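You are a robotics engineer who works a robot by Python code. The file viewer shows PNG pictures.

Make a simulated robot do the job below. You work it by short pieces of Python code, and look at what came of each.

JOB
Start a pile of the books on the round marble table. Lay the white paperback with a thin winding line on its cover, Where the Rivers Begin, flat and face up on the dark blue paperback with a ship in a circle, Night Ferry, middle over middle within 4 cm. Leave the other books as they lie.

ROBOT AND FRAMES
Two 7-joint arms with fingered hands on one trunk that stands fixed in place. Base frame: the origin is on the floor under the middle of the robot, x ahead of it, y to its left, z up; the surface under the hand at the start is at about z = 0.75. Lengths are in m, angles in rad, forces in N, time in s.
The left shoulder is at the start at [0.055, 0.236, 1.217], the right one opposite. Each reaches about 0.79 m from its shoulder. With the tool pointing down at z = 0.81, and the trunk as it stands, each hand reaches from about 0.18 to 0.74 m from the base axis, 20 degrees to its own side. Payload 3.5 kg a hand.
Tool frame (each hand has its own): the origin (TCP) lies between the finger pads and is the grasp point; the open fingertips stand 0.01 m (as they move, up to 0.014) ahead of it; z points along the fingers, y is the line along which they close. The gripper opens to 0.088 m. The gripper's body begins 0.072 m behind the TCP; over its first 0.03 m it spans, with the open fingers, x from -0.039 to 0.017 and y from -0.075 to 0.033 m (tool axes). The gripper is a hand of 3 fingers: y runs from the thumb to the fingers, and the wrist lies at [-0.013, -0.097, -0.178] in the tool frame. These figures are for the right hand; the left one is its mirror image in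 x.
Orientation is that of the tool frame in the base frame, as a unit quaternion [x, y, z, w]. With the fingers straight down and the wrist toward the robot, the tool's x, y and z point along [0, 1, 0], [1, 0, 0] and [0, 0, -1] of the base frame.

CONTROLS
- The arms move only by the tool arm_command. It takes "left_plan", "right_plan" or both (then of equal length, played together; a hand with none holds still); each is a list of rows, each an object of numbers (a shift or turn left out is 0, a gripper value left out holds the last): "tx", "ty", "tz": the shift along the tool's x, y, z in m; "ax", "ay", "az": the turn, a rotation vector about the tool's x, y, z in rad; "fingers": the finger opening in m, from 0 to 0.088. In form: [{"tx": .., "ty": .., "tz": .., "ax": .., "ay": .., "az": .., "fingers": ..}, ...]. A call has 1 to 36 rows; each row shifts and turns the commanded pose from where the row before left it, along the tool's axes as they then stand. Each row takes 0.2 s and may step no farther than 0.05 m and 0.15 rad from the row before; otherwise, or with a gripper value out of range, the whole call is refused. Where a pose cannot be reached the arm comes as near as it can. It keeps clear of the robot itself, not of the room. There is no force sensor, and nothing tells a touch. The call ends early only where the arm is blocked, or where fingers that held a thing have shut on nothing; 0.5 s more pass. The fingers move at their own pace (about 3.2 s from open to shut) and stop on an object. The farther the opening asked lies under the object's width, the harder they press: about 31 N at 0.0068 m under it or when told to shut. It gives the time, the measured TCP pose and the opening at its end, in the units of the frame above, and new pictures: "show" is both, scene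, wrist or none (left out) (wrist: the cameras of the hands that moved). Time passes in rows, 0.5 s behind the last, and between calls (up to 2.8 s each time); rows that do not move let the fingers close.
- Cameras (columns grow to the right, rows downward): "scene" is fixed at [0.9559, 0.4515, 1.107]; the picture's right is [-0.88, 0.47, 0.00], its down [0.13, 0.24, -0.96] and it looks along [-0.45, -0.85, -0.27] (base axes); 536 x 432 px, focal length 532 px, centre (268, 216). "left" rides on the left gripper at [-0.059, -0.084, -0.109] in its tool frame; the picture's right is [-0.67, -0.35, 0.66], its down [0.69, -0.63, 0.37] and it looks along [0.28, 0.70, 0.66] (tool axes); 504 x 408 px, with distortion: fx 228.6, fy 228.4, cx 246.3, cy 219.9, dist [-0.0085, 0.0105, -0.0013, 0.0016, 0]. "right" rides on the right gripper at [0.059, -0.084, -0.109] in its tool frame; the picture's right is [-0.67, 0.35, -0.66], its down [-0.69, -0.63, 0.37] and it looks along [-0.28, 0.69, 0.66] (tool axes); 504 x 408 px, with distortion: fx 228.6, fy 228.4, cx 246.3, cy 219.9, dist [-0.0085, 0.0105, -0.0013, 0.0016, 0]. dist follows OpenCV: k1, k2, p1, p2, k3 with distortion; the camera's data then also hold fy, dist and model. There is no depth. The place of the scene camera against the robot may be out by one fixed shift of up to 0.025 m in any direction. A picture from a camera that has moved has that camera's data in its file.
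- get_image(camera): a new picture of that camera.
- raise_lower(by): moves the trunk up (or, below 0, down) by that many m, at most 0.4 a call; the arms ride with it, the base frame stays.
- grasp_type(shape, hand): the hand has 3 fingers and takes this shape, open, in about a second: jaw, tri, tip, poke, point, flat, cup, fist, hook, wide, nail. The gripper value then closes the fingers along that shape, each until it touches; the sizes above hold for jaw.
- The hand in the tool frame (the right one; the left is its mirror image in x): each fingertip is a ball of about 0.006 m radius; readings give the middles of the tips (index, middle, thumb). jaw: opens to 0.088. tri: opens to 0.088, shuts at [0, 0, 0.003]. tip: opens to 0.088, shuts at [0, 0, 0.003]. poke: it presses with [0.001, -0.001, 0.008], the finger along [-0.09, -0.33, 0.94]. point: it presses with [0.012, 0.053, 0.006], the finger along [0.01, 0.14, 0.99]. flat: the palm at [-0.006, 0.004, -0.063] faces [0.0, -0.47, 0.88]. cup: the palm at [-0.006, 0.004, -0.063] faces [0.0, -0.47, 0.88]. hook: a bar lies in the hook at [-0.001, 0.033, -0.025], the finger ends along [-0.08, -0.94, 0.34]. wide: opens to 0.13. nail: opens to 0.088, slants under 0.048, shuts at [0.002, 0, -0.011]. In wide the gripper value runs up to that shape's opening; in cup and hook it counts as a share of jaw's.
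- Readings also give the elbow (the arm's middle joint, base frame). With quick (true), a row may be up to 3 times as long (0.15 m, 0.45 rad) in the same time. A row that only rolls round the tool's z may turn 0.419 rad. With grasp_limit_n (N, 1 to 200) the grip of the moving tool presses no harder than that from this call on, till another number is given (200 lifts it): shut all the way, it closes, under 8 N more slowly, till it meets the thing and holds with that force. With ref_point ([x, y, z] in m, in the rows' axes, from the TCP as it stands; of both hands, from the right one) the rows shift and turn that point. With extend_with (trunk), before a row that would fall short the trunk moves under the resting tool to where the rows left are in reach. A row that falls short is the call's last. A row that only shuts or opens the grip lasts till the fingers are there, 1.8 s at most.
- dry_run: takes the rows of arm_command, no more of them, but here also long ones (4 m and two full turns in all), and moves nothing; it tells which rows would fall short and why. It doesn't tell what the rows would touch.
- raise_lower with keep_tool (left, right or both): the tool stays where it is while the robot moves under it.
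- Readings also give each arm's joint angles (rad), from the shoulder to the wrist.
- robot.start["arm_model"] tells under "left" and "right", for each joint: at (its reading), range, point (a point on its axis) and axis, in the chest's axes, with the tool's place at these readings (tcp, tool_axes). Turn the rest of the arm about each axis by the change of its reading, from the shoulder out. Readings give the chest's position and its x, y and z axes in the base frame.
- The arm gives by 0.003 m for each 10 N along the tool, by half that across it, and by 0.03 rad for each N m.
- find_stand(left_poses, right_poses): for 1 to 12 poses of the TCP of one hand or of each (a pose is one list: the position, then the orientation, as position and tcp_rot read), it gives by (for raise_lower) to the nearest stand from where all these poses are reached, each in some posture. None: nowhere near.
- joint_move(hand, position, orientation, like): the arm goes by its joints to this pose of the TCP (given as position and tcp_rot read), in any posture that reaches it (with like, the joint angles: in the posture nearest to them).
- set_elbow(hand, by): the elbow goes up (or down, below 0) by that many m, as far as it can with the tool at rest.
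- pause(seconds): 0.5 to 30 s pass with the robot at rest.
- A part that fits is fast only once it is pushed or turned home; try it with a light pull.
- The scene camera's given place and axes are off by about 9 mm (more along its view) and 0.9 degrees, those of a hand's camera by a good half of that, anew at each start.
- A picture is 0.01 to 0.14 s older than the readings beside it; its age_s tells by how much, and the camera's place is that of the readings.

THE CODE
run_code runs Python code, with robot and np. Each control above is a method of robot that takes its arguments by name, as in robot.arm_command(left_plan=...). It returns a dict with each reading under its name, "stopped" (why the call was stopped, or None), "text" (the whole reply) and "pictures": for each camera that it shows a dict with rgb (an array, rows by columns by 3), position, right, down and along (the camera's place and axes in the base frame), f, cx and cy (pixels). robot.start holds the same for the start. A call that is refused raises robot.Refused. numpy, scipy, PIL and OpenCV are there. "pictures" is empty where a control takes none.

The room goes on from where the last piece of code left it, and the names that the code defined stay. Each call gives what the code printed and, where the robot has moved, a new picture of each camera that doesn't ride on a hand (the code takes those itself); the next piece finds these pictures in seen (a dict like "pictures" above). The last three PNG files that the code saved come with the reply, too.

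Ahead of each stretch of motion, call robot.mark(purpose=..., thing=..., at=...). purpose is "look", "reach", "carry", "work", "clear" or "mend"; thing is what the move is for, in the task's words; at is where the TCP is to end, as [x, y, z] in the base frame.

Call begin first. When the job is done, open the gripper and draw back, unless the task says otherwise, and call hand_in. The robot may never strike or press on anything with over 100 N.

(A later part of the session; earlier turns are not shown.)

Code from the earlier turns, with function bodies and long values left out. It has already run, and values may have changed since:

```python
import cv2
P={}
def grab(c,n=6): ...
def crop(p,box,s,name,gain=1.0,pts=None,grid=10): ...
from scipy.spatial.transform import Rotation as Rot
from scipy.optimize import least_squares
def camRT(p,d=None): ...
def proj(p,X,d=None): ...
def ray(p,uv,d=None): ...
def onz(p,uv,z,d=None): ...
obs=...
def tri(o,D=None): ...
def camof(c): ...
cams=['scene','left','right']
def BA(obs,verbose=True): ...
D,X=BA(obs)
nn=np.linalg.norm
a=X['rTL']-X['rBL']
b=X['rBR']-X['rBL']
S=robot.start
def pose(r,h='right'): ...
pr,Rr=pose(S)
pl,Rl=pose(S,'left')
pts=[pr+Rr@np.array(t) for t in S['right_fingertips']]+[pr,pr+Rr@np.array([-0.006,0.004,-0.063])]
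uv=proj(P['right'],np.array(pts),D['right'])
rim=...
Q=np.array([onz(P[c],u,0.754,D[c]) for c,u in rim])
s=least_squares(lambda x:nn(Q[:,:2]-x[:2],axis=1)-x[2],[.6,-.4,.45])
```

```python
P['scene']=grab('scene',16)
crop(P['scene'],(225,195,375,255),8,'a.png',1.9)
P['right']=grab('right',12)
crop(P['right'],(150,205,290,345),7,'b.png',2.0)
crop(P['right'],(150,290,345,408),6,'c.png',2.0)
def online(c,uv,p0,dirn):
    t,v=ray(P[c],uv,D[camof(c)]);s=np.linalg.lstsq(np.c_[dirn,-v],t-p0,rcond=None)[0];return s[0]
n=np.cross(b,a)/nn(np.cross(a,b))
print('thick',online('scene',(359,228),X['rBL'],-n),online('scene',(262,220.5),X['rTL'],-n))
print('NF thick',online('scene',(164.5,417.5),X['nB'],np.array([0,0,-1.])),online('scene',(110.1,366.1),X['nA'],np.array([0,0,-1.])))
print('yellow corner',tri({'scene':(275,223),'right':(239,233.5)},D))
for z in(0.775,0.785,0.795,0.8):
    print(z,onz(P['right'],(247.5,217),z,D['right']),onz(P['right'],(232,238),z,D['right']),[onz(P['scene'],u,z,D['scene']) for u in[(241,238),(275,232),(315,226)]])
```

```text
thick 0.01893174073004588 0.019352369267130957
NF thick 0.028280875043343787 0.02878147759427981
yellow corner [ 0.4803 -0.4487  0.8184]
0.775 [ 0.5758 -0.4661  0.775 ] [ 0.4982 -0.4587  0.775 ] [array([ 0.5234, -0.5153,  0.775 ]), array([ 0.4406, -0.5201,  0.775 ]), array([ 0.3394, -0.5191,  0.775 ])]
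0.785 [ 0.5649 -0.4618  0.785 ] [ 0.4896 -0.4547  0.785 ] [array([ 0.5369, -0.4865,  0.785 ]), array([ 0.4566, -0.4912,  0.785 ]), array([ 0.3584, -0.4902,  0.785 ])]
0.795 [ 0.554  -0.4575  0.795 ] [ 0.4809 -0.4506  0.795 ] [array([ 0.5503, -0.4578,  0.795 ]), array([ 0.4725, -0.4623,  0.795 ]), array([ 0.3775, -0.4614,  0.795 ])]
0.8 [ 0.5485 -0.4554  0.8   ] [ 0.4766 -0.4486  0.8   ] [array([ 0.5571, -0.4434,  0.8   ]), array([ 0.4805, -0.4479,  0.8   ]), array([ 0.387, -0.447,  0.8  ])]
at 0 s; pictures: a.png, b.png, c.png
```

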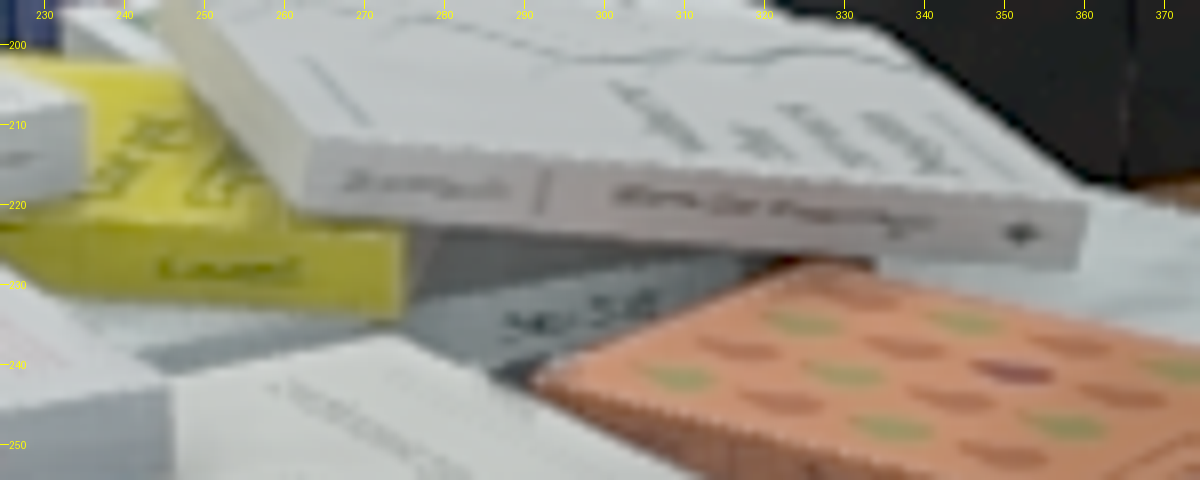

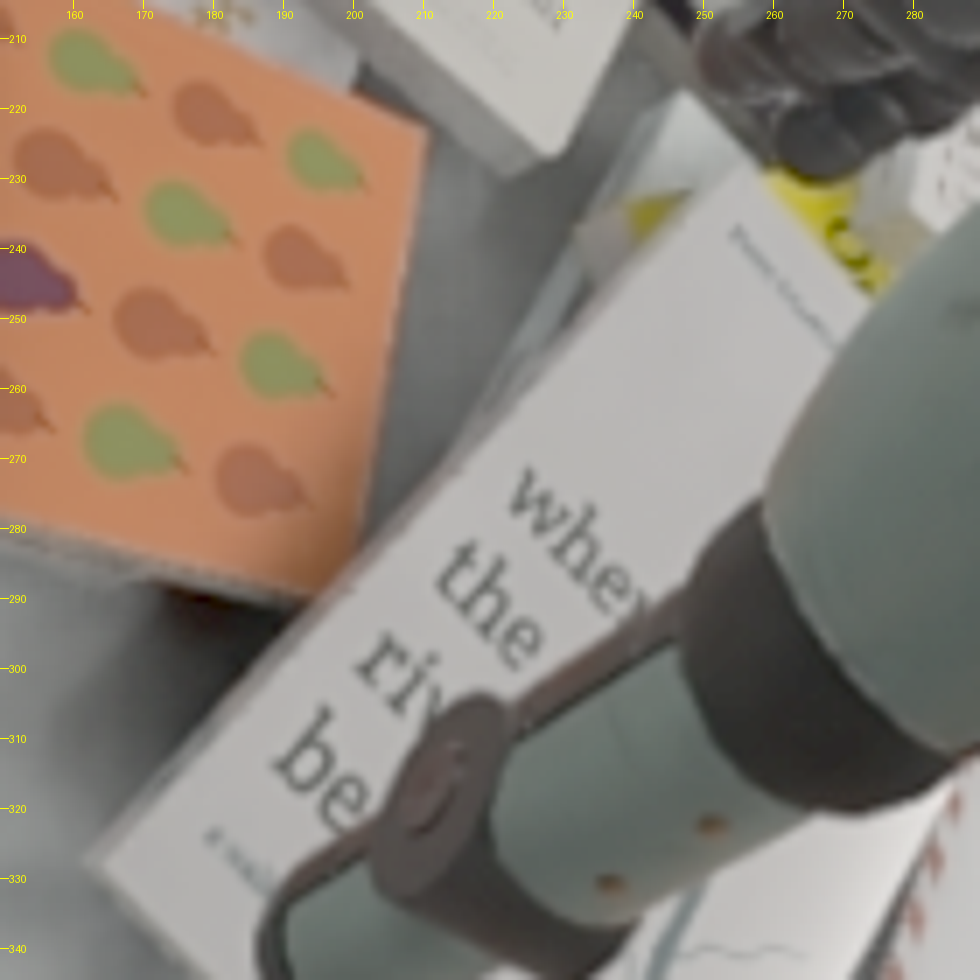

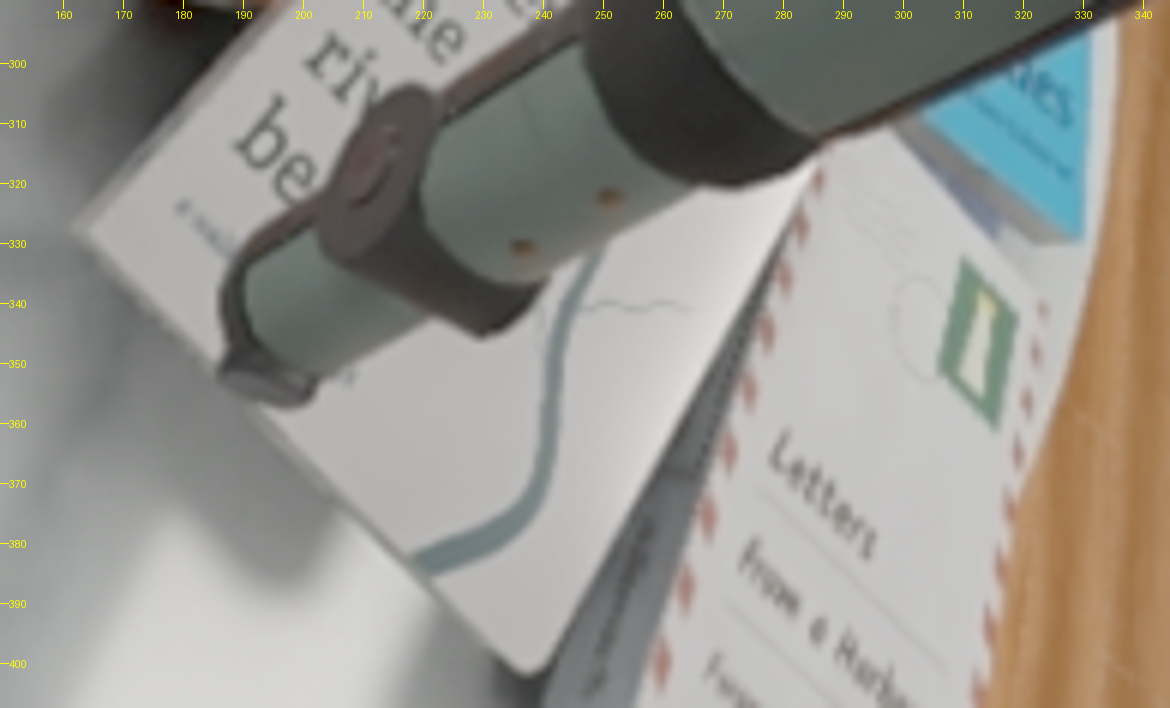

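```python
from scipy.spatial.transform import Slerp
def Rx(d): return Rot.from_rotvec([np.radians(d),0,0]).as_matrix()
def Rz(d): return Rot.from_rotvec([0,0,np.radians(d)]).as_matrix()
def unit(v): return v/nn(v)
def rows(p0,R0,path):
    out=[]
    for p,R,g in path:
        t=R0.T@(p-p0);w=Rot.from_matrix(R0.T@R).as_rotvec()
        r=dict(tx=t[0],ty=t[1],tz=t[2],ax=w[0],ay=w[1],az=w[2]);r={k:float(v) for k,v in r.items()}
        if g is not None:r['fingers']=float(g)
        out.append(r);p0,R0=p,R
    return out
def ease(N,k=0.25):
    t=(np.arange(N)+.5)/N;v=np.minimum(1,np.minimum(t,1-t)/k);v=np.sin(v*np.pi/2);return np.cumsum(v)/v.sum()
def seg(p0,R0,p1,R1,N,g=None,e=True):
    w=Rot.from_matrix(R0.T@R1).as_rotvec()
    return [(p0+(p1-p0)*s,R0@Rot.from_rotvec(w*s).as_matrix(),g) for s in (ease(N) if e else np.arange(1,N+1)/N)]
u=unit(a);v=unit(np.cross(u,n));Rb=np.c_[v,-n,u];print(Rb,np.linalg.det(Rb))
E=(X['rBL']+X['rBR'])/2-n*0.0095
ppre=E-0.04*u+np.array([0,0,0.028]);Rpre=Rb@Rx(-22)
print(E,ppre)
M=S['arm_model']['right'];Cp=np.array(S['chest position']);CR=np.array(S['chest axes']).T
ax7=CR@np.array(M['axis'][6]);print('axis7',ax7)
w=Rot.from_matrix(Rpre@Rr.T).as_rotvec();print(w,nn(w))
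if w@ax7>0: w=w*(1-2*np.pi/nn(w))
print(w,nn(w))
N=28
path=[]
for s in ease(N,0.2):
    p=pr+(ppre-pr)*np.array([1-(1-s)**1.5,1-(1-s)**1.5,s**1.3])
    path.append((p,Rot.from_rotvec(w*s).as_matrix()@Rr,0.044))
rw=rows(pr,Rr,path);print(max(nn([r['ax'],r['ay'],r['az']]) for r in rw))
print(robot.dry_run(right_plan=rw)['text'])
NC=np.mean([X[k] for k in['nA','nB','nC','nD']],0);nu=unit((X['nA']+X['nB']-X['nC']-X['nD'])*[1,1,0])
Rn=np.c_[np.cross(nu,[0,0,1]),[0,0,-1],nu]
pg=E+0.04*u
more=[(pg,Rb@Rx(-12),None),(pg+[0,0,0.13],Rb@Rx(-12),None),(NC-0.125*nu+[0,0,0.15],Rn@Rx(-5),None),(NC-0.122*nu+[0,0,0.01],Rn@Rx(-20),None),(NC-0.18*nu+[0,0,0.01],Rn@Rx(-20),None),(NC-0.115*nu+[0,0,0.02],Rn@Rx(-30),None)]
print(robot.dry_run(right_plan=rows(pr,Rr,path+more))['text'])
def FK(q):
    T=np.eye(4);pts=[]
    for i in range(7):
        p=np.array(M['point'][i]);pts.append(Cp+CR@(T[:3,:3]@p+T[:3,3]))
        R=Rot.from_rotvec(np.array(M['axis'][i])*(q[i]-M['at'][i])).as_matrix();A=np.eye(4);A[:3,:3]=R;A[:3,3]=p-R@p;T=T@A
    return Cp+CR@(T[:3,:3]@np.array(M['tcp'])+T[:3,3]),CR@T[:3,:3]@np.array(M['tool_axes']).T,pts
lo,hi=np.array(M['range']).T
def IK(p,R,q0):
    def f(q):
        pp,RR,_=FK(q);return np.r_[(pp-p)*100,Rot.from_matrix(RR.T@R).as_rotvec()*30,(q-q0)*0.3]
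    s=least_squares(f,np.clip(q0,lo+1e-4,hi-1e-4),bounds=(lo,hi));return s.x,nn(s.fun[:6])
q=np.array(M['at'])
for i,(p,R,g) in enumerate(path+more):
    q,e=IK(p,R,q)
    if i%4==3 or i>=N: print(i,q.round(2),round(e,3),FK(q)[2][3])
```

```text
[[-0.186   0.1393  0.9726]
 [-0.9753 -0.1458 -0.1657]
 [ 0.1187 -0.9795  0.163 ]] 1.0
[ 0.2736 -0.4963  0.8042] [ 0.2347 -0.4896  0.8257]
axis7 [ 0.6021 -0.001  -0.7984]
[-1.8947  0.3206  2.394 ] 3.0697811368649086
[-1.8947  0.3206  2.394 ] 3.0697811368649086
0.12815041438860578
every row is in reach
right fingertips at the last pose, as now bent (base frame): [[0.224, -0.497, 0.778], [0.227, -0.483, 0.775], [0.247, -0.484, 0.873]]
every row is in reach
right fingertips at the last pose, as now bent (base frame): [[0.612, -0.16, 0.762], [0.61, -0.146, 0.761], [0.659, -0.144, 0.848]]
3 [-1.    1.47  0.81  2.5   1.3  -1.04  0.82] 0.001 [-0.0506 -0.5323  1.2372]
7 [-1.08  1.5   0.76  2.5   1.18 -1.    0.38] 0.001 [-0.0493 -0.5316  1.2463]
11 [-1.15  1.54  0.64  2.5   0.92 -0.95  0.02] 0.001 [-0.0434 -0.5318  1.2546]
15 [-1.15  1.6   0.41  2.47  0.55 -0.9  -0.25] 0.001 [-0.031  -0.5338  1.2565]
19 [-0.98  1.67  0.01  2.39  0.14 -0.89 -0.44] 0.003 [-0.0115 -0.5379  1.2479]
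23 [-0.76  1.58 -0.34  2.26 -0.14 -0.86 -0.82] 0.001 [-0.0244 -0.5389  1.2131]
27 [-0.68  1.53 -0.46  2.18 -0.29 -0.83 -1.  ] 0.0 [-0.0286 -0.5381  1.1961]
28 [-0.41  1.34 -0.53  1.96 -0.39 -0.74 -1.08] 0.003 [-0.0225 -0.5298  1.1296]
29 [-0.37  2.03 -0.7   2.32 -0.31 -0.97 -0.49] 0.01 [ 0.0674 -0.5227  1.3083]
30 [ 1.    0.82 -1.13  1.66  0.75 -1.06 -1.78] 0.016 [ 0.2814 -0.4014  1.0974]
31 [ 0.98  0.59 -1.23  1.2   0.93 -0.9  -2.07] 0.006 [ 0.2917 -0.3436  1.0576]
32 [ 0.86  0.72 -1.2   1.5   0.82 -1.02 -1.89] 0.003 [ 0.2619 -0.3873  1.0499]
33 [ 1.03  0.53 -1.13  1.07  1.22 -1.12 -2.24] 0.008 [ 0.3053 -0.3222  1.0664]
at 0 s; pictures: scene
```

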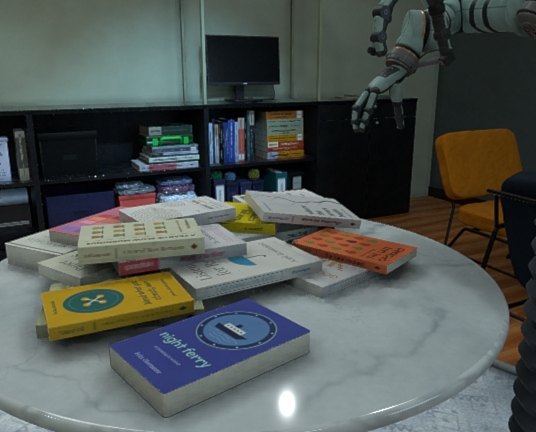

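```python
robot.mark(purpose="reach",thing="white paperback Where the Rivers Begin",at=[float(x) for x in ppre])
r=robot.arm_command(right_plan=rw);print(r['text'])
cur=(ppre.copy(),Rpre.copy())
P['right1']=grab('right',8);P['scene1']=grab('scene',8)
bk=[X['rBL'],X['rBR'],X['rTL'],X['rTL']+b];bk=np.array(bk+[x-n*0.019 for x in bk])
p_,R_=pose(r);tips=np.array([p_+R_@np.array(t) for t in r['right_fingertips']])
crop(P['right1'],(0,0,504,408),3,'a.png',1.6,proj(P['right1'],np.r_[bk,tips],D['right']),20)
crop(P['scene1'],(300,140,480,280),7,'b.png',1.5,proj(P['scene1'],np.r_[bk,tips],D['scene']))
r1=r
```

```text
time: 6.4
left_position: [0.54, -0.035, 1.1287]
left_tcp_rot: [0.707, 0.707, 0.0, -0.001]
left_finger_gap: 0.0874
left_shape: jaw
left_fingertips: [[-0.0052, 0.0493, 0.0023], [0.0088, 0.0498, 0.0042], [-0.0007, -0.0497, 0.0013]]
left_joint angles: [1.393, 0.22, -0.62, 1.489, 1.447, -2.429, 1.92]
left_elbow: [0.351, 0.2027, 1.1515]
right_position: [0.2355, -0.4874, 0.8265]
right_tcp_rot: [-0.525, 0.578, -0.509, 0.362]
right_finger_gap: 0.0429
right_shape: jaw
right_fingertips: [[0.0049, 0.0274, 0.0034], [-0.0092, 0.0279, 0.0034], [-0.0003, -0.0294, 0.0022]]
right_joint angles: [-0.764, 1.422, -0.318, 2.169, -0.232, -0.773, -1.187]
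right_elbow: [-0.0573, -0.528, 1.1805]
right joints allow a turn about the tool's z of: [6.109, -3.665]
trunk travel left (down, up): [-0.28, 0.174]
chest position: [-0.0046, -0.0026, 1.2081]
chest axes: [[0.9964, 0.0002, -0.0842], [0.0, 1.0, 0.0018], [0.0842, -0.0018, 0.9964]]
at 6 s; pictures: scene, a.png, b.png
```

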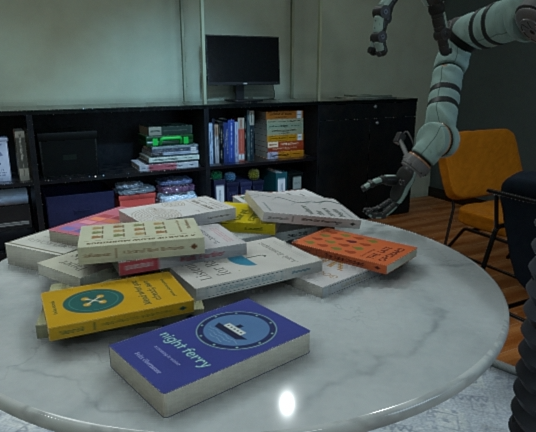

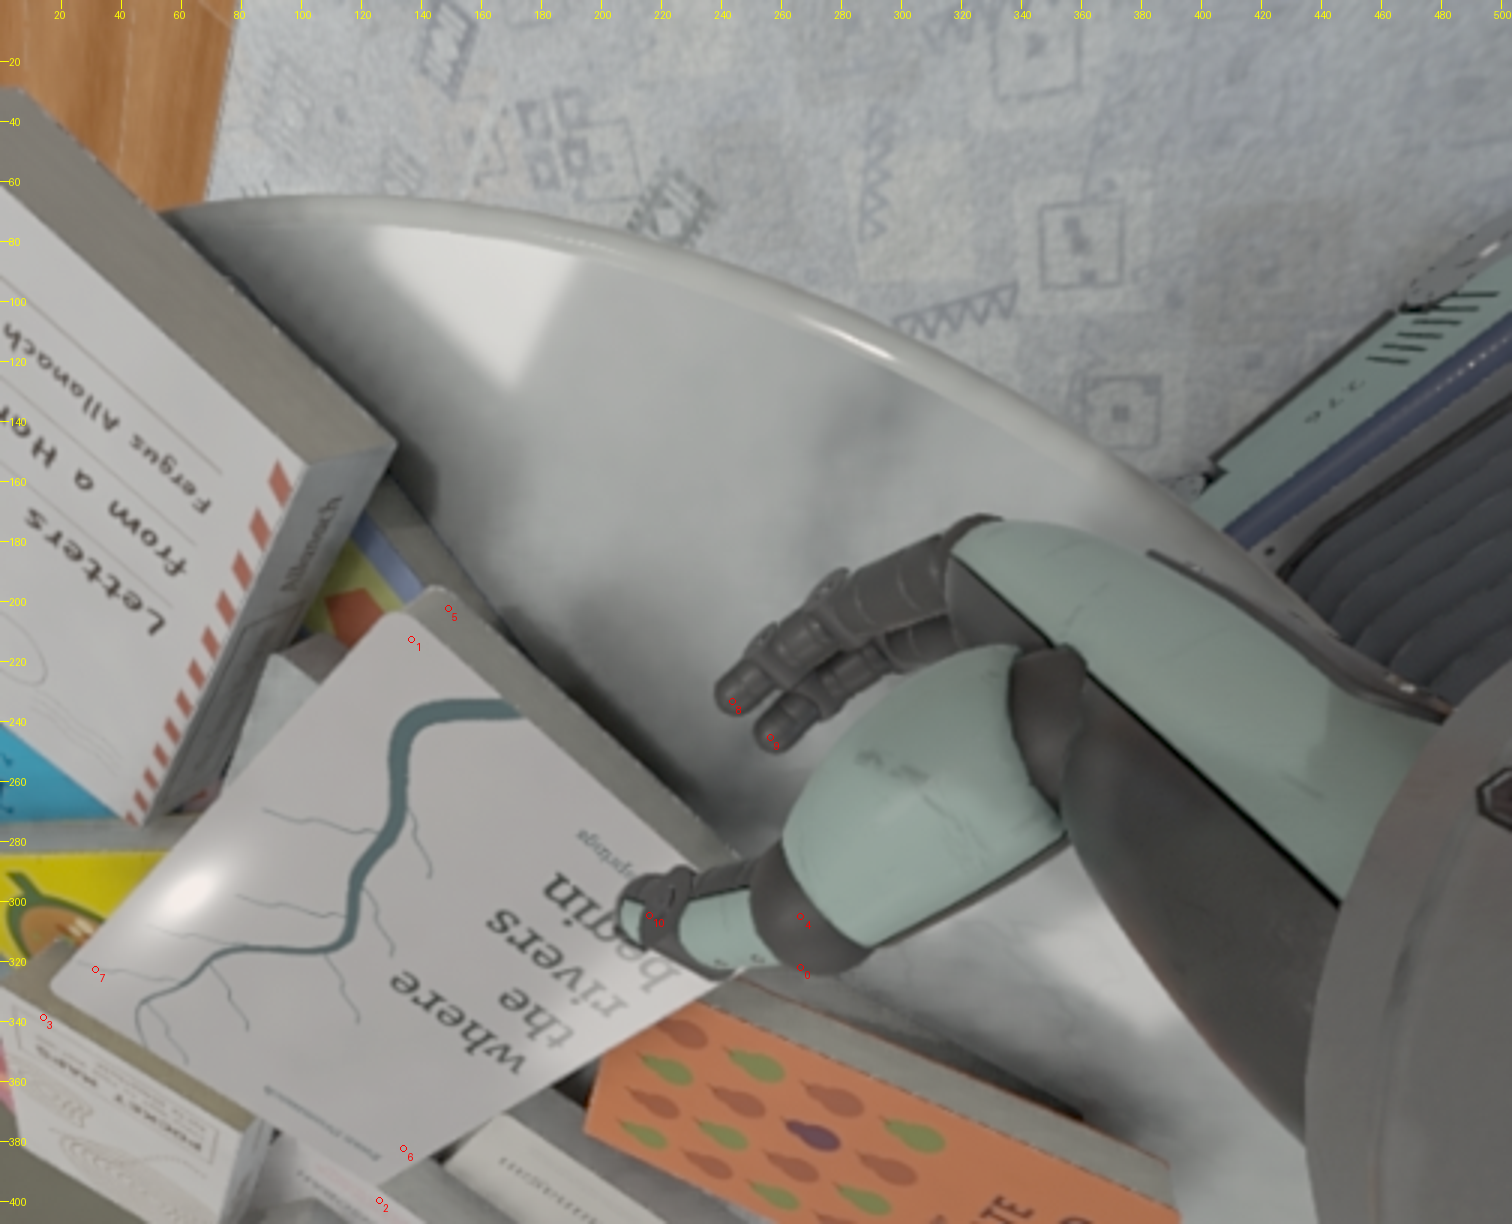

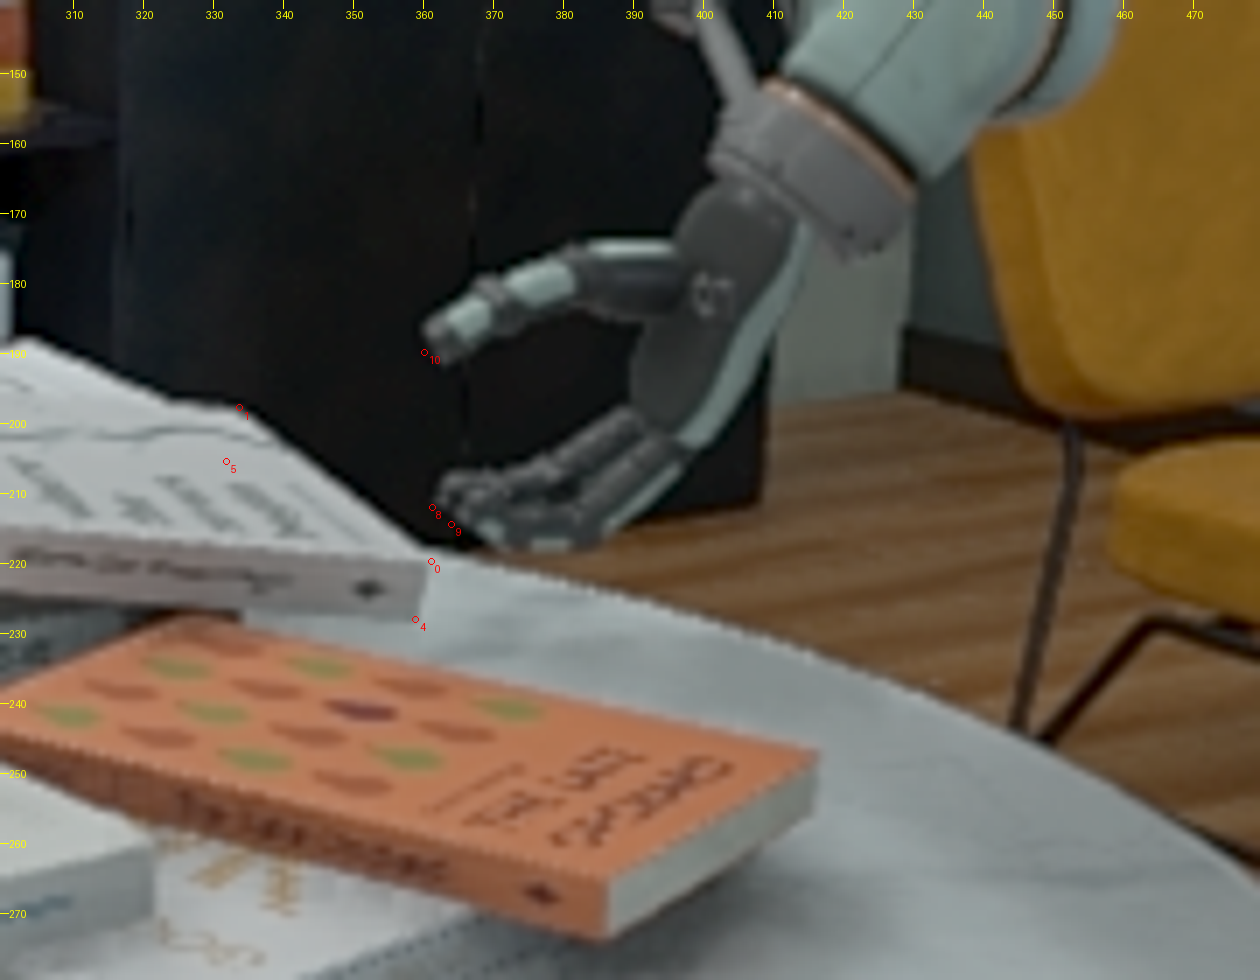

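```python
crop(P['right1'],(70,130,270,310),6,'a.png',1.9)
crop(P['right1'],(0,260,200,408),6,'b.png',1.3)
crop(P['right1'],(170,280,400,408),6,'c.png',1.6)
```

```text
at 6 s; pictures: a.png, b.png, c.png
```

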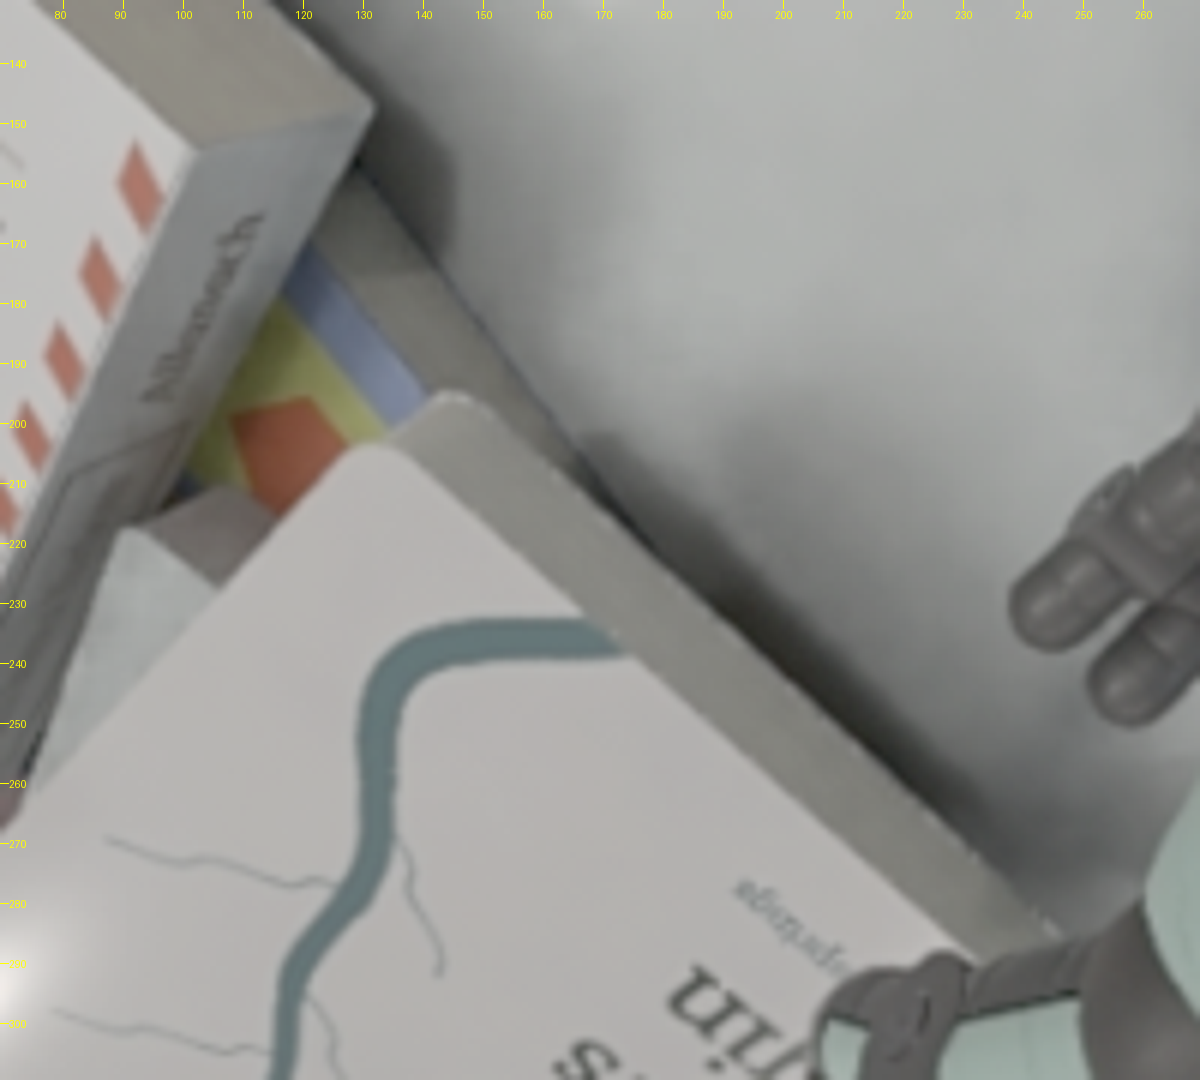

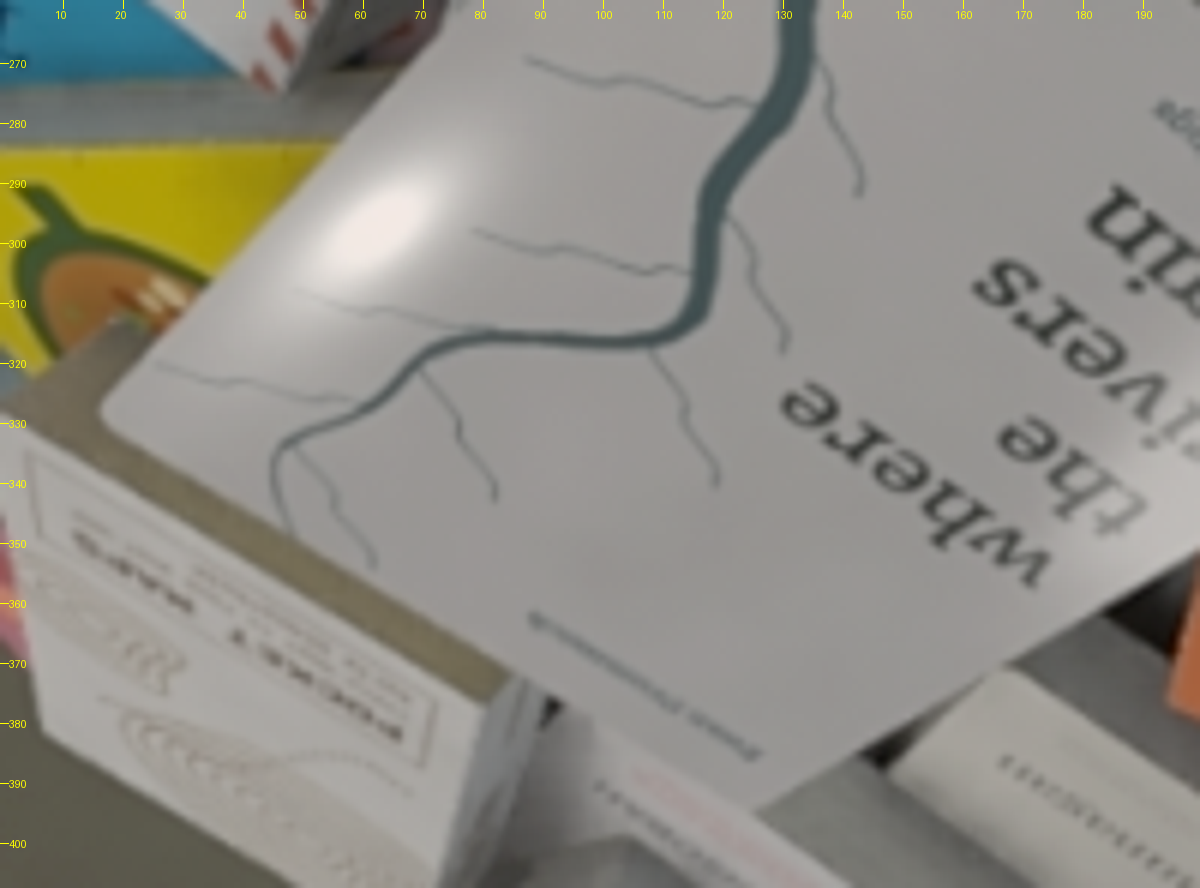

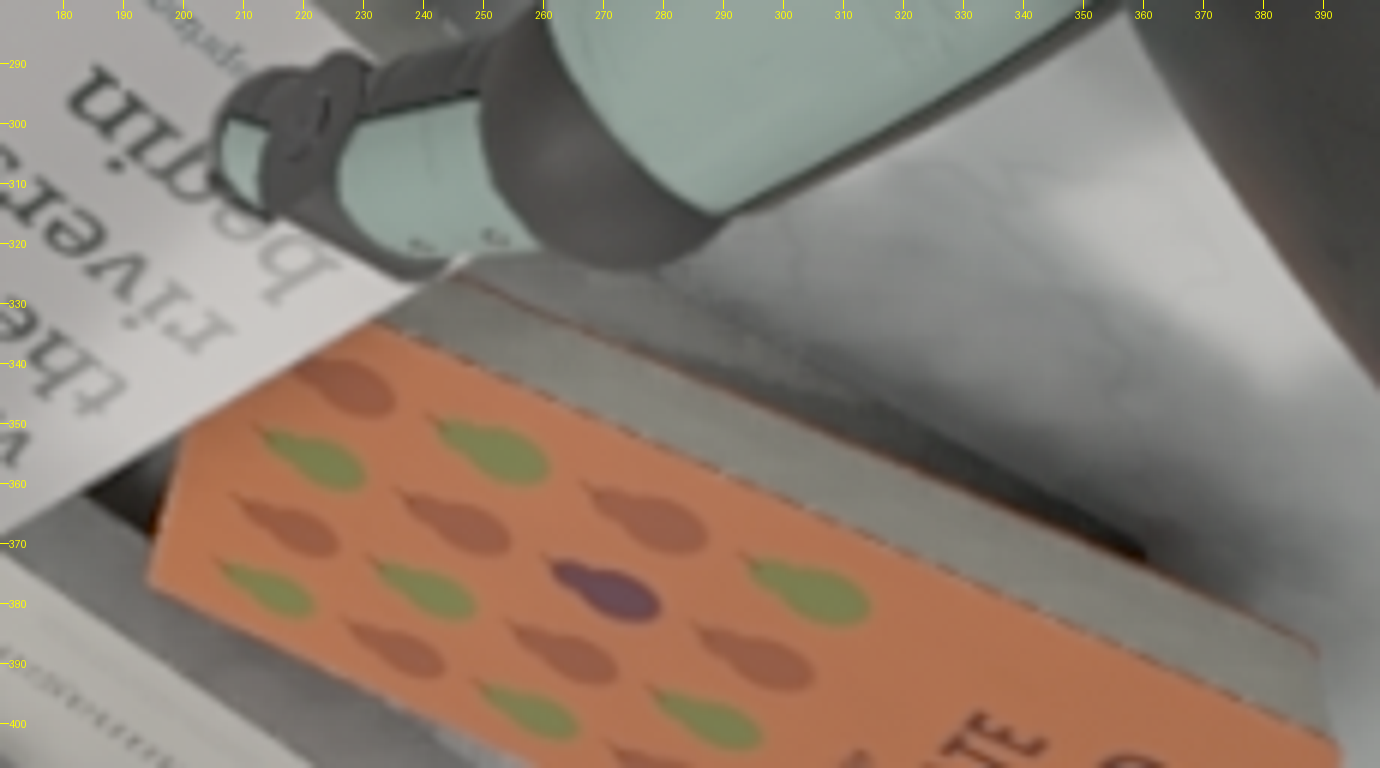

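```python
for k,uv in dict(rBR=(130.8,201.5),rRiv=(170.7,235.5),rTL=(124.8,394.5),oTL=(193.7,376.5),oP=(272.3,378.7),oBR=(392.2,403.2),lBR=(166.7,370.2)).items(): obs[k]['right1']=uv
obs['rT1']={'right':(265,341.2),'right1':(87.2,269.2)}
obs['rT2']={'right':(245.3,341),'right1':(126.2,277.2)}
obs['rTR']={'scene':(245.5,189.9),'right1':(14.5,328.5)}
def tipsof(r,h='right'):
    p,R=pose(r,h);return np.array([p+R@np.array(t) for t in r[h+'_fingertips']])
known=[('scene',x,uv) for x,uv in zip(np.r_[tipsof(S),tipsof(S,'left')[:2],tipsof(r1)],[(361.3,129.2),(355.3,129),(399.3,126.3),(371,50.3),(379.3,51.8),(364.9,209.8),(367.8,212.4),(362.8,188.4)])]
known+=[('right1',x,uv) for x,uv in zip(tipsof(r1)[:2],[(245,230.7),(258.2,243.3)])]
def BA2(obs,known,verbose=True):
    names=list(obs);pics=sorted({c for o in obs.values() for c in o if not c.startswith('scene')});k=18+6*len(pics)
    x0=np.r_[np.zeros(k),np.concatenate([tri(obs[n]) for n in names])]
    sig={'scene':np.r_[[.015]*3,[.012]*3],'left':np.r_[[.004]*3,[.007]*3],'right':np.r_[[.004]*3,[.007]*3]}
    def un(x):
        D={c:x[6*i:6*i+6] for i,c in enumerate(cams)};Ee={c:x[18+6*i:24+6*i] for i,c in enumerate(pics)};return D,Ee,dict(zip(names,x[k:].reshape(-1,3)))
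    def f(x):
        D,Ee,X=un(x);r=[]
        for n in names:
            for c,uv in obs[n].items(): r+=list((proj(P[c],X[n],D[camof(c)]+Ee.get(c,0))[0]-uv)/0.7)
        for c,Y,uv in known: r+=list((proj(P[c],Y,D[camof(c)])[0]-uv)/1.0)
        for c in cams:r+=list(D[c]/sig[c])
        for c in pics:r+=list(Ee[c]/np.r_[[.001]*3,[.004]*3])
        zs=np.array([X[n][2] for n in['nA','nB','nC','nD']]);r+=list((zs-zs.mean())/.0007)
        return np.array(r)
    s=least_squares(f,x0,loss='soft_l1');D,Ee,X=un(s.x)
    if verbose:
        print(D,Ee,s.cost)
        for n in names: print(n,X[n],[np.round(proj(P[c],X[n],D[camof(c)]+Ee.get(c,0))[0]-uv,1).tolist() for c,uv in obs[n].items()])
        print([np.round(proj(P[c],Y,D[camof(c)])[0]-uv,1).tolist() for c,Y,uv in known])
    return D,Ee,X
D,Ee,X=BA2(obs,known)
Q=np.array([X[k] for k in X if k[0]=='r']);c0=Q.mean(0);n=np.linalg.svd(Q-c0)[2][2];n*=np.sign(n[2]);print('n',n,(Q-c0)@n)
print(nn(X['rTL']-X['rBL']),nn(X['rTR']-X['rBR']),nn(X['rBR']-X['rBL']),nn(X['rTR']-X['rTL']))
print('thick',online('right1',(145.3,193.3),X['rBR'],-n),online('scene',(359,228),X['rBL'],-n))
print('NF thick',online('scene',(164.5,417.5),X['nB'],np.array([0,0,-1.])),online('scene',(110.1,366.1),X['nA'],np.array([0,0,-1.])))
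d1=D['right']+Ee['right1']
for z in(0.75,0.755): print('low book base',[onz(P['right1'],uv,z,d1) for uv in[(129,157),(150,183),(171,213)]])
for z in(0.79,0.795): print('light book',[onz(P['right1'],uv,z,d1) for uv in[(89.5,217),(106,227.5),(76,258)]])
```

```text
{'scene': array([-0.0155,  0.0026,  0.0024,  0.0085, -0.0026,  0.0013]), 'left': array([ 0.0009, -0.0007,  0.005 , -0.004 , -0.004 , -0.0039]), 'right': array([-0.0011,  0.0018, -0.0012,  0.0038,  0.0036, -0.0047])} {'left': array([ 0.0001, -0.    ,  0.0002, -0.0012, -0.0012, -0.0012]), 'right': array([ 0.0006, -0.0001,  0.0003,  0.0045,  0.003 , -0.0021]), 'right1': array([ 0.0002, -0.0001, -0.0004, -0.0012,  0.0008,  0.0004])} 15.043670085073794
nA [ 0.8703 -0.1682  0.7813] [[-0.2, -0.0], [0.3, 0.1], [-0.2, -0.1]]
nB [ 0.8404 -0.0376  0.7813] [[-0.2, -0.1], [0.1, 0.4], [-0.1, 0.0]]
nC [ 0.6309 -0.0861  0.7812] [[0.2, -0.1], [-0.1, -0.2], [0.1, -0.0]]
nD [ 0.659  -0.2163  0.7814] [[-0.1, 0.2], [0.3, -0.1], [-0.2, -0.3]]
nCb [ 0.6317 -0.0868  0.7499] [[-0.2, -0.1], [-0.4, 0.0]]
y1 [ 0.932  -0.2332  0.7906] [[0.2, 0.3], [0.1, -0.4], [0.3, -0.4]]
y2 [ 0.9296 -0.3574  0.7904] [[0.2, 0.1], [-0.5, -0.0], [0.4, 0.4]]
y3 [ 0.7367 -0.3536  0.7907] [[-0.1, -0.4], [-0.2, 1.1], [0.8, 0.9]]
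y4 [ 0.7375 -0.2304  0.7907] [[0.2, 0.2], [-0.1, -0.3], [0.1, -0.0]]
oBL [ 0.3968 -0.218   0.7868] [[-0.2, -0.0], [-0.1, 0.0]]
oBR [ 0.2854 -0.2664  0.787 ] [[0.2, 0.5], [0.7, 0.0], [0.5, 0.0]]
oTL [ 0.4773 -0.403   0.7877] [[-0.5, -0.5], [-0.4, 0.0], [0.1, -0.1]]
oP [ 0.3719 -0.3507  0.7884] [[0.3, -0.4], [-0.4, -0.3], [-0.4, -0.2]]
lBL [ 0.4869 -0.2811  0.7914] [[0.1, 0.0], [0.1, -0.0]]
lBR [ 0.4982 -0.4357  0.7925] [[-0.3, 0.1], [-0.3, 0.5], [0.0, 0.3]]
lTL [ 0.7234 -0.2624  0.7914] [[0.0, 0.1], [-0.1, -0.2], [0.1, -0.2]]
rTL [ 0.5042 -0.4659  0.8369] [[0.1, -0.1], [-0.6, -0.3], [-0.4, -0.1]]
rBL [ 0.2876 -0.4314  0.7995] [[0.7, 0.3], [0.4, -0.0]]
rBR [ 0.2641 -0.5708  0.8155] [[-0.3, 0.2], [0.4, 0.3], [0.2, 0.1]]
rRiv [ 0.2709 -0.5348  0.8105] [[0.7, 0.2], [0.3, -0.1], [-0.0, -0.0]]
rT1 [ 0.3492 -0.5743  0.8267] [[-0.4, -0.0], [-0.2, -0.0]]
rT2 [ 0.3329 -0.5437  0.8209] [[0.1, 0.0], [0.1, -0.0]]
rTR [ 0.4774 -0.6049  0.8508] [[-0.0, -0.1], [0.0, -0.0]]
[[-0.9, 0.0], [0.2, -0.1], [0.0, -0.2], [0.4, 0.1], [-0.1, -0.0], [-0.7, 0.1], [-0.7, -0.1], [0.3, -0.6], [-0.1, 0.3], [-0.5, -0.1]]
n [-0.1465  0.1288  0.9808] [ 0.0003 -0.0001  0.0011 -0.0002 -0.0009 -0.0003  0.0001]
0.22240822174484365 0.21890509038563394 0.14228839428323006 0.14228258058679472
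thick 0.020242938427443097 0.018969989896449442
NF thick 0.02860568505027092 0.02885101557889619
low book base [array([ 0.2846, -0.6219,  0.75  ]), array([ 0.2932, -0.5919,  0.75  ]), array([ 0.3067, -0.5578,  0.75  ])]
low book base [array([ 0.2807, -0.619 ,  0.755 ]), array([ 0.2891, -0.5899,  0.755 ]), array([ 0.3023, -0.5566,  0.755 ])]
light book [array([ 0.341, -0.612,  0.79 ]), array([ 0.3382, -0.5933,  0.79  ]), array([ 0.4132, -0.6104,  0.79  ])]
light book [array([ 0.3342, -0.6087,  0.795 ]), array([ 0.3315, -0.5907,  0.795 ]), array([ 0.404 , -0.6072,  0.795 ])]
at 6 s; pictures: none, as the robot has not moved
```

```python
u=(X['rTL']-X['rBL']+X['rTR']-X['rBR']);u=unit(u-n*(u@n));v=np.cross(u,n);Rb=np.c_[v,-n,u]
TH=0.0196
E=(X['rBL']+X['rBR'])/2-n*TH/2
p0,R0=pose(r1);p0=(p0+cur[0])/2
print(E,u,(p0-E)@Rb, np.degrees(Rot.from_matrix(Rb.T@R0).as_rotvec()))
wp=[(-0.037,0.031,22),(-0.033,0.023,22),(-0.028,0.015,22),(-0.022,0.009,22),(-0.015,0.006,22),(-0.007,0.0055,22),(0.002,0.0055,21),(0.011,0.0055,19.5),(0.02,0.0055,17.5),(0.028,0.0055,15.5),(0.034,0.005,14),(0.037,0.005,13)]
path=[(E+s*u+h*n+0.001*v,Rb@Rx(-t),None) for s,h,t in wp]
robot.mark(purpose="reach",thing="white paperback Where the Rivers Begin",at=[float(x) for x in path[-1][0]])
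r=robot.arm_command(right_plan=rows(p0,R0,path));r2=r
cur=path[-1][:2]
def rep(r):
    print({k:r[k] for k in['stopped','time','right_position','right_tcp_rot','right_finger_gap','right_fingertips','right_joint angles']});p,R=pose(r);print('err',p-cur[0],np.degrees(Rot.from_matrix(cur[1].T@R).as_rotvec()))
rep(r)
P['right2']=grab('right',6);P['scene2']=grab('scene',8)
bk=[X['rBL'],X['rBR'],X['rTL'],X['rTR']];bk=np.array(bk+[x-n*TH for x in bk]+[X['rRiv'],X['rT1'],X['rT2']])
crop(P['right2'],(0,100,400,408),3,'a.png',1.6,proj(P['right2'],np.r_[bk,tipsof(r)],D['right']),20)
crop(P['scene2'],(230,140,430,280),6,'b.png',1.5,proj(P['scene2'],np.r_[bk,tipsof(r)],D['scene']))
```

```text
[ 0.2773 -0.5024  0.7979] [ 0.9738 -0.1553  0.1659] [-0.0034 -0.0356 -0.0386] [-22.4576   0.7921  -0.7497]
{'stopped': None, 'time': 9.1, 'right_position': [0.3128, -0.5084, 0.8078], 'right_tcp_rot': [0.495, -0.531, 0.55, -0.413], 'right_finger_gap': 0.0429, 'right_fingertips': [[0.0049, 0.0274, 0.0034], [-0.0092, 0.0279, 0.0034], [-0.0003, -0.0294, 0.0022]], 'right_joint angles': [-0.494, 1.255, -0.384, 1.925, -0.382, -0.616, -1.246]}
err [ 0.0004  0.0001 -0.0012] [ 0.3213 -0.2641 -0.199 ]
at 9 s; pictures: scene, a.png, b.png
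```

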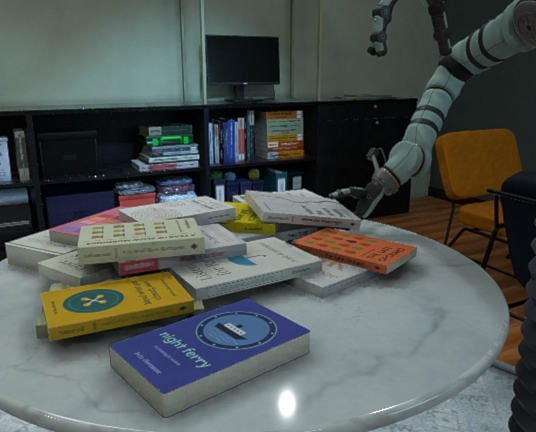

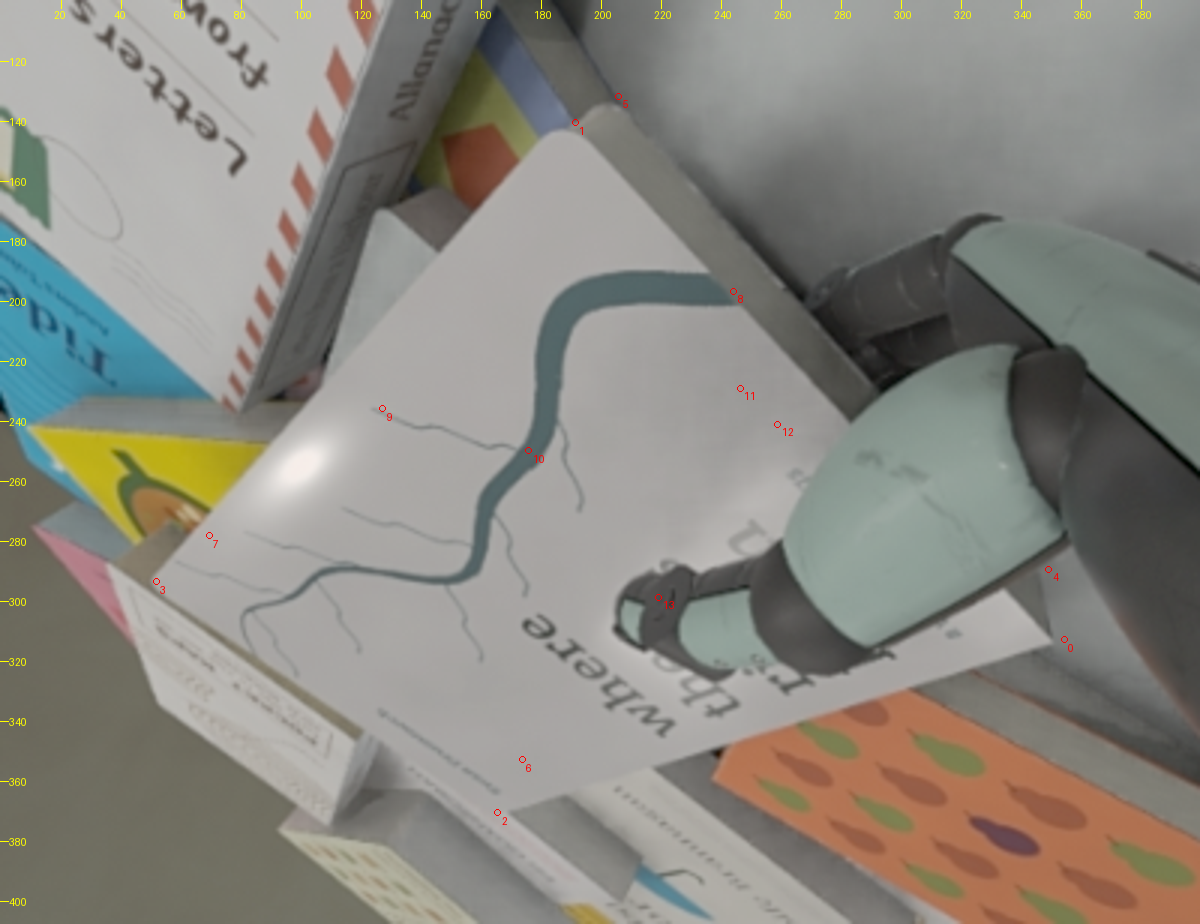

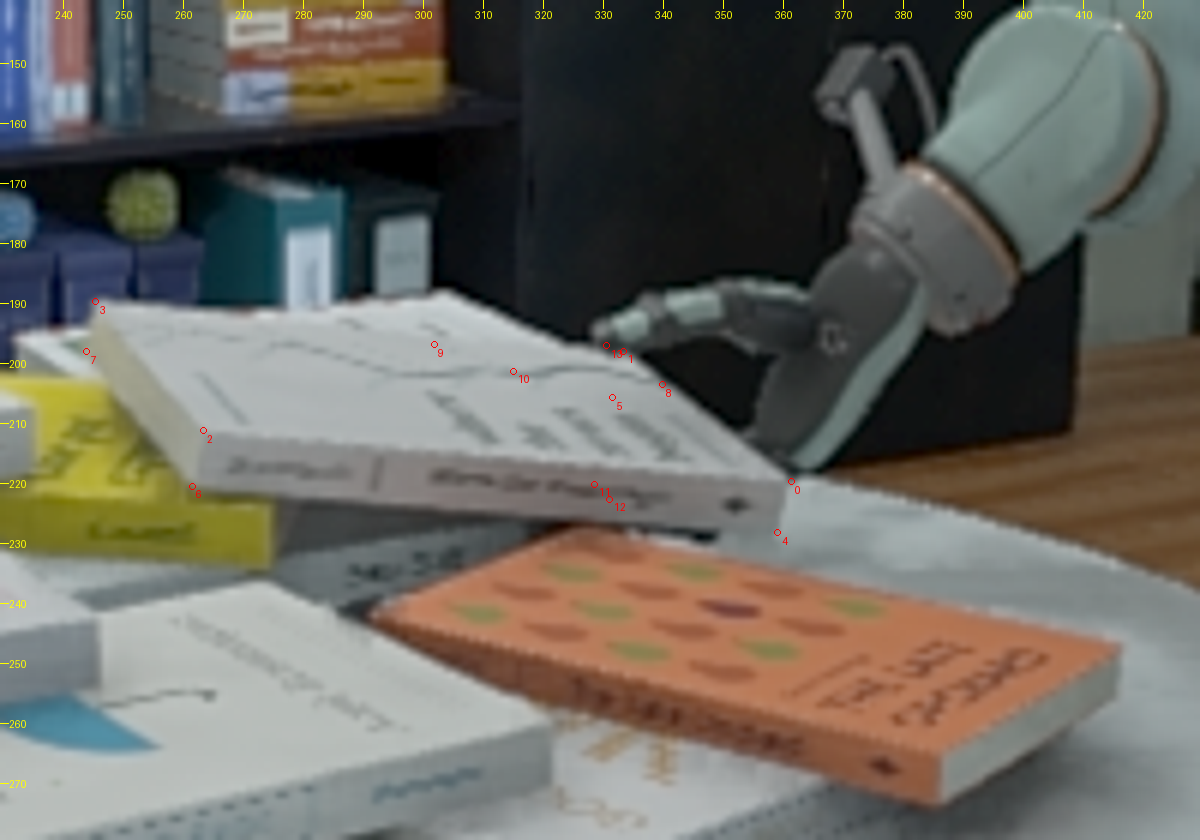

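```python
r=robot.arm_command(right_plan=[dict(fingers=0.0)]);rep(r);r3=r
P['right3']=grab('right',6);P['scene3']=grab('scene',8)
crop(P['right3'],(0,100,400,408),3,'a.png',1.6,proj(P['right3'],np.r_[bk,tipsof(r)],D['right']),20)
crop(P['scene3'],(230,140,430,280),6,'b.png',1.5,proj(P['scene3'],np.r_[bk,tipsof(r)],D['scene']))
```

```text
{'stopped': None, 'time': 11.6, 'right_position': [0.3119, -0.5062, 0.809], 'right_tcp_rot': [0.494, -0.531, 0.551, -0.413], 'right_finger_gap': 0.0162, 'right_fingertips': [[0.0072, 0.0203, 0.0031], [-0.0089, 0.0206, 0.0025], [0.0005, -0.0059, 0.0026]], 'right_joint angles': [-0.494, 1.251, -0.384, 1.925, -0.384, -0.616, -1.246]}
err [-0.0005  0.0023 -0.    ] [ 0.4296 -0.1446 -0.1849]
at 12 s; pictures: scene, a.png, b.png
```

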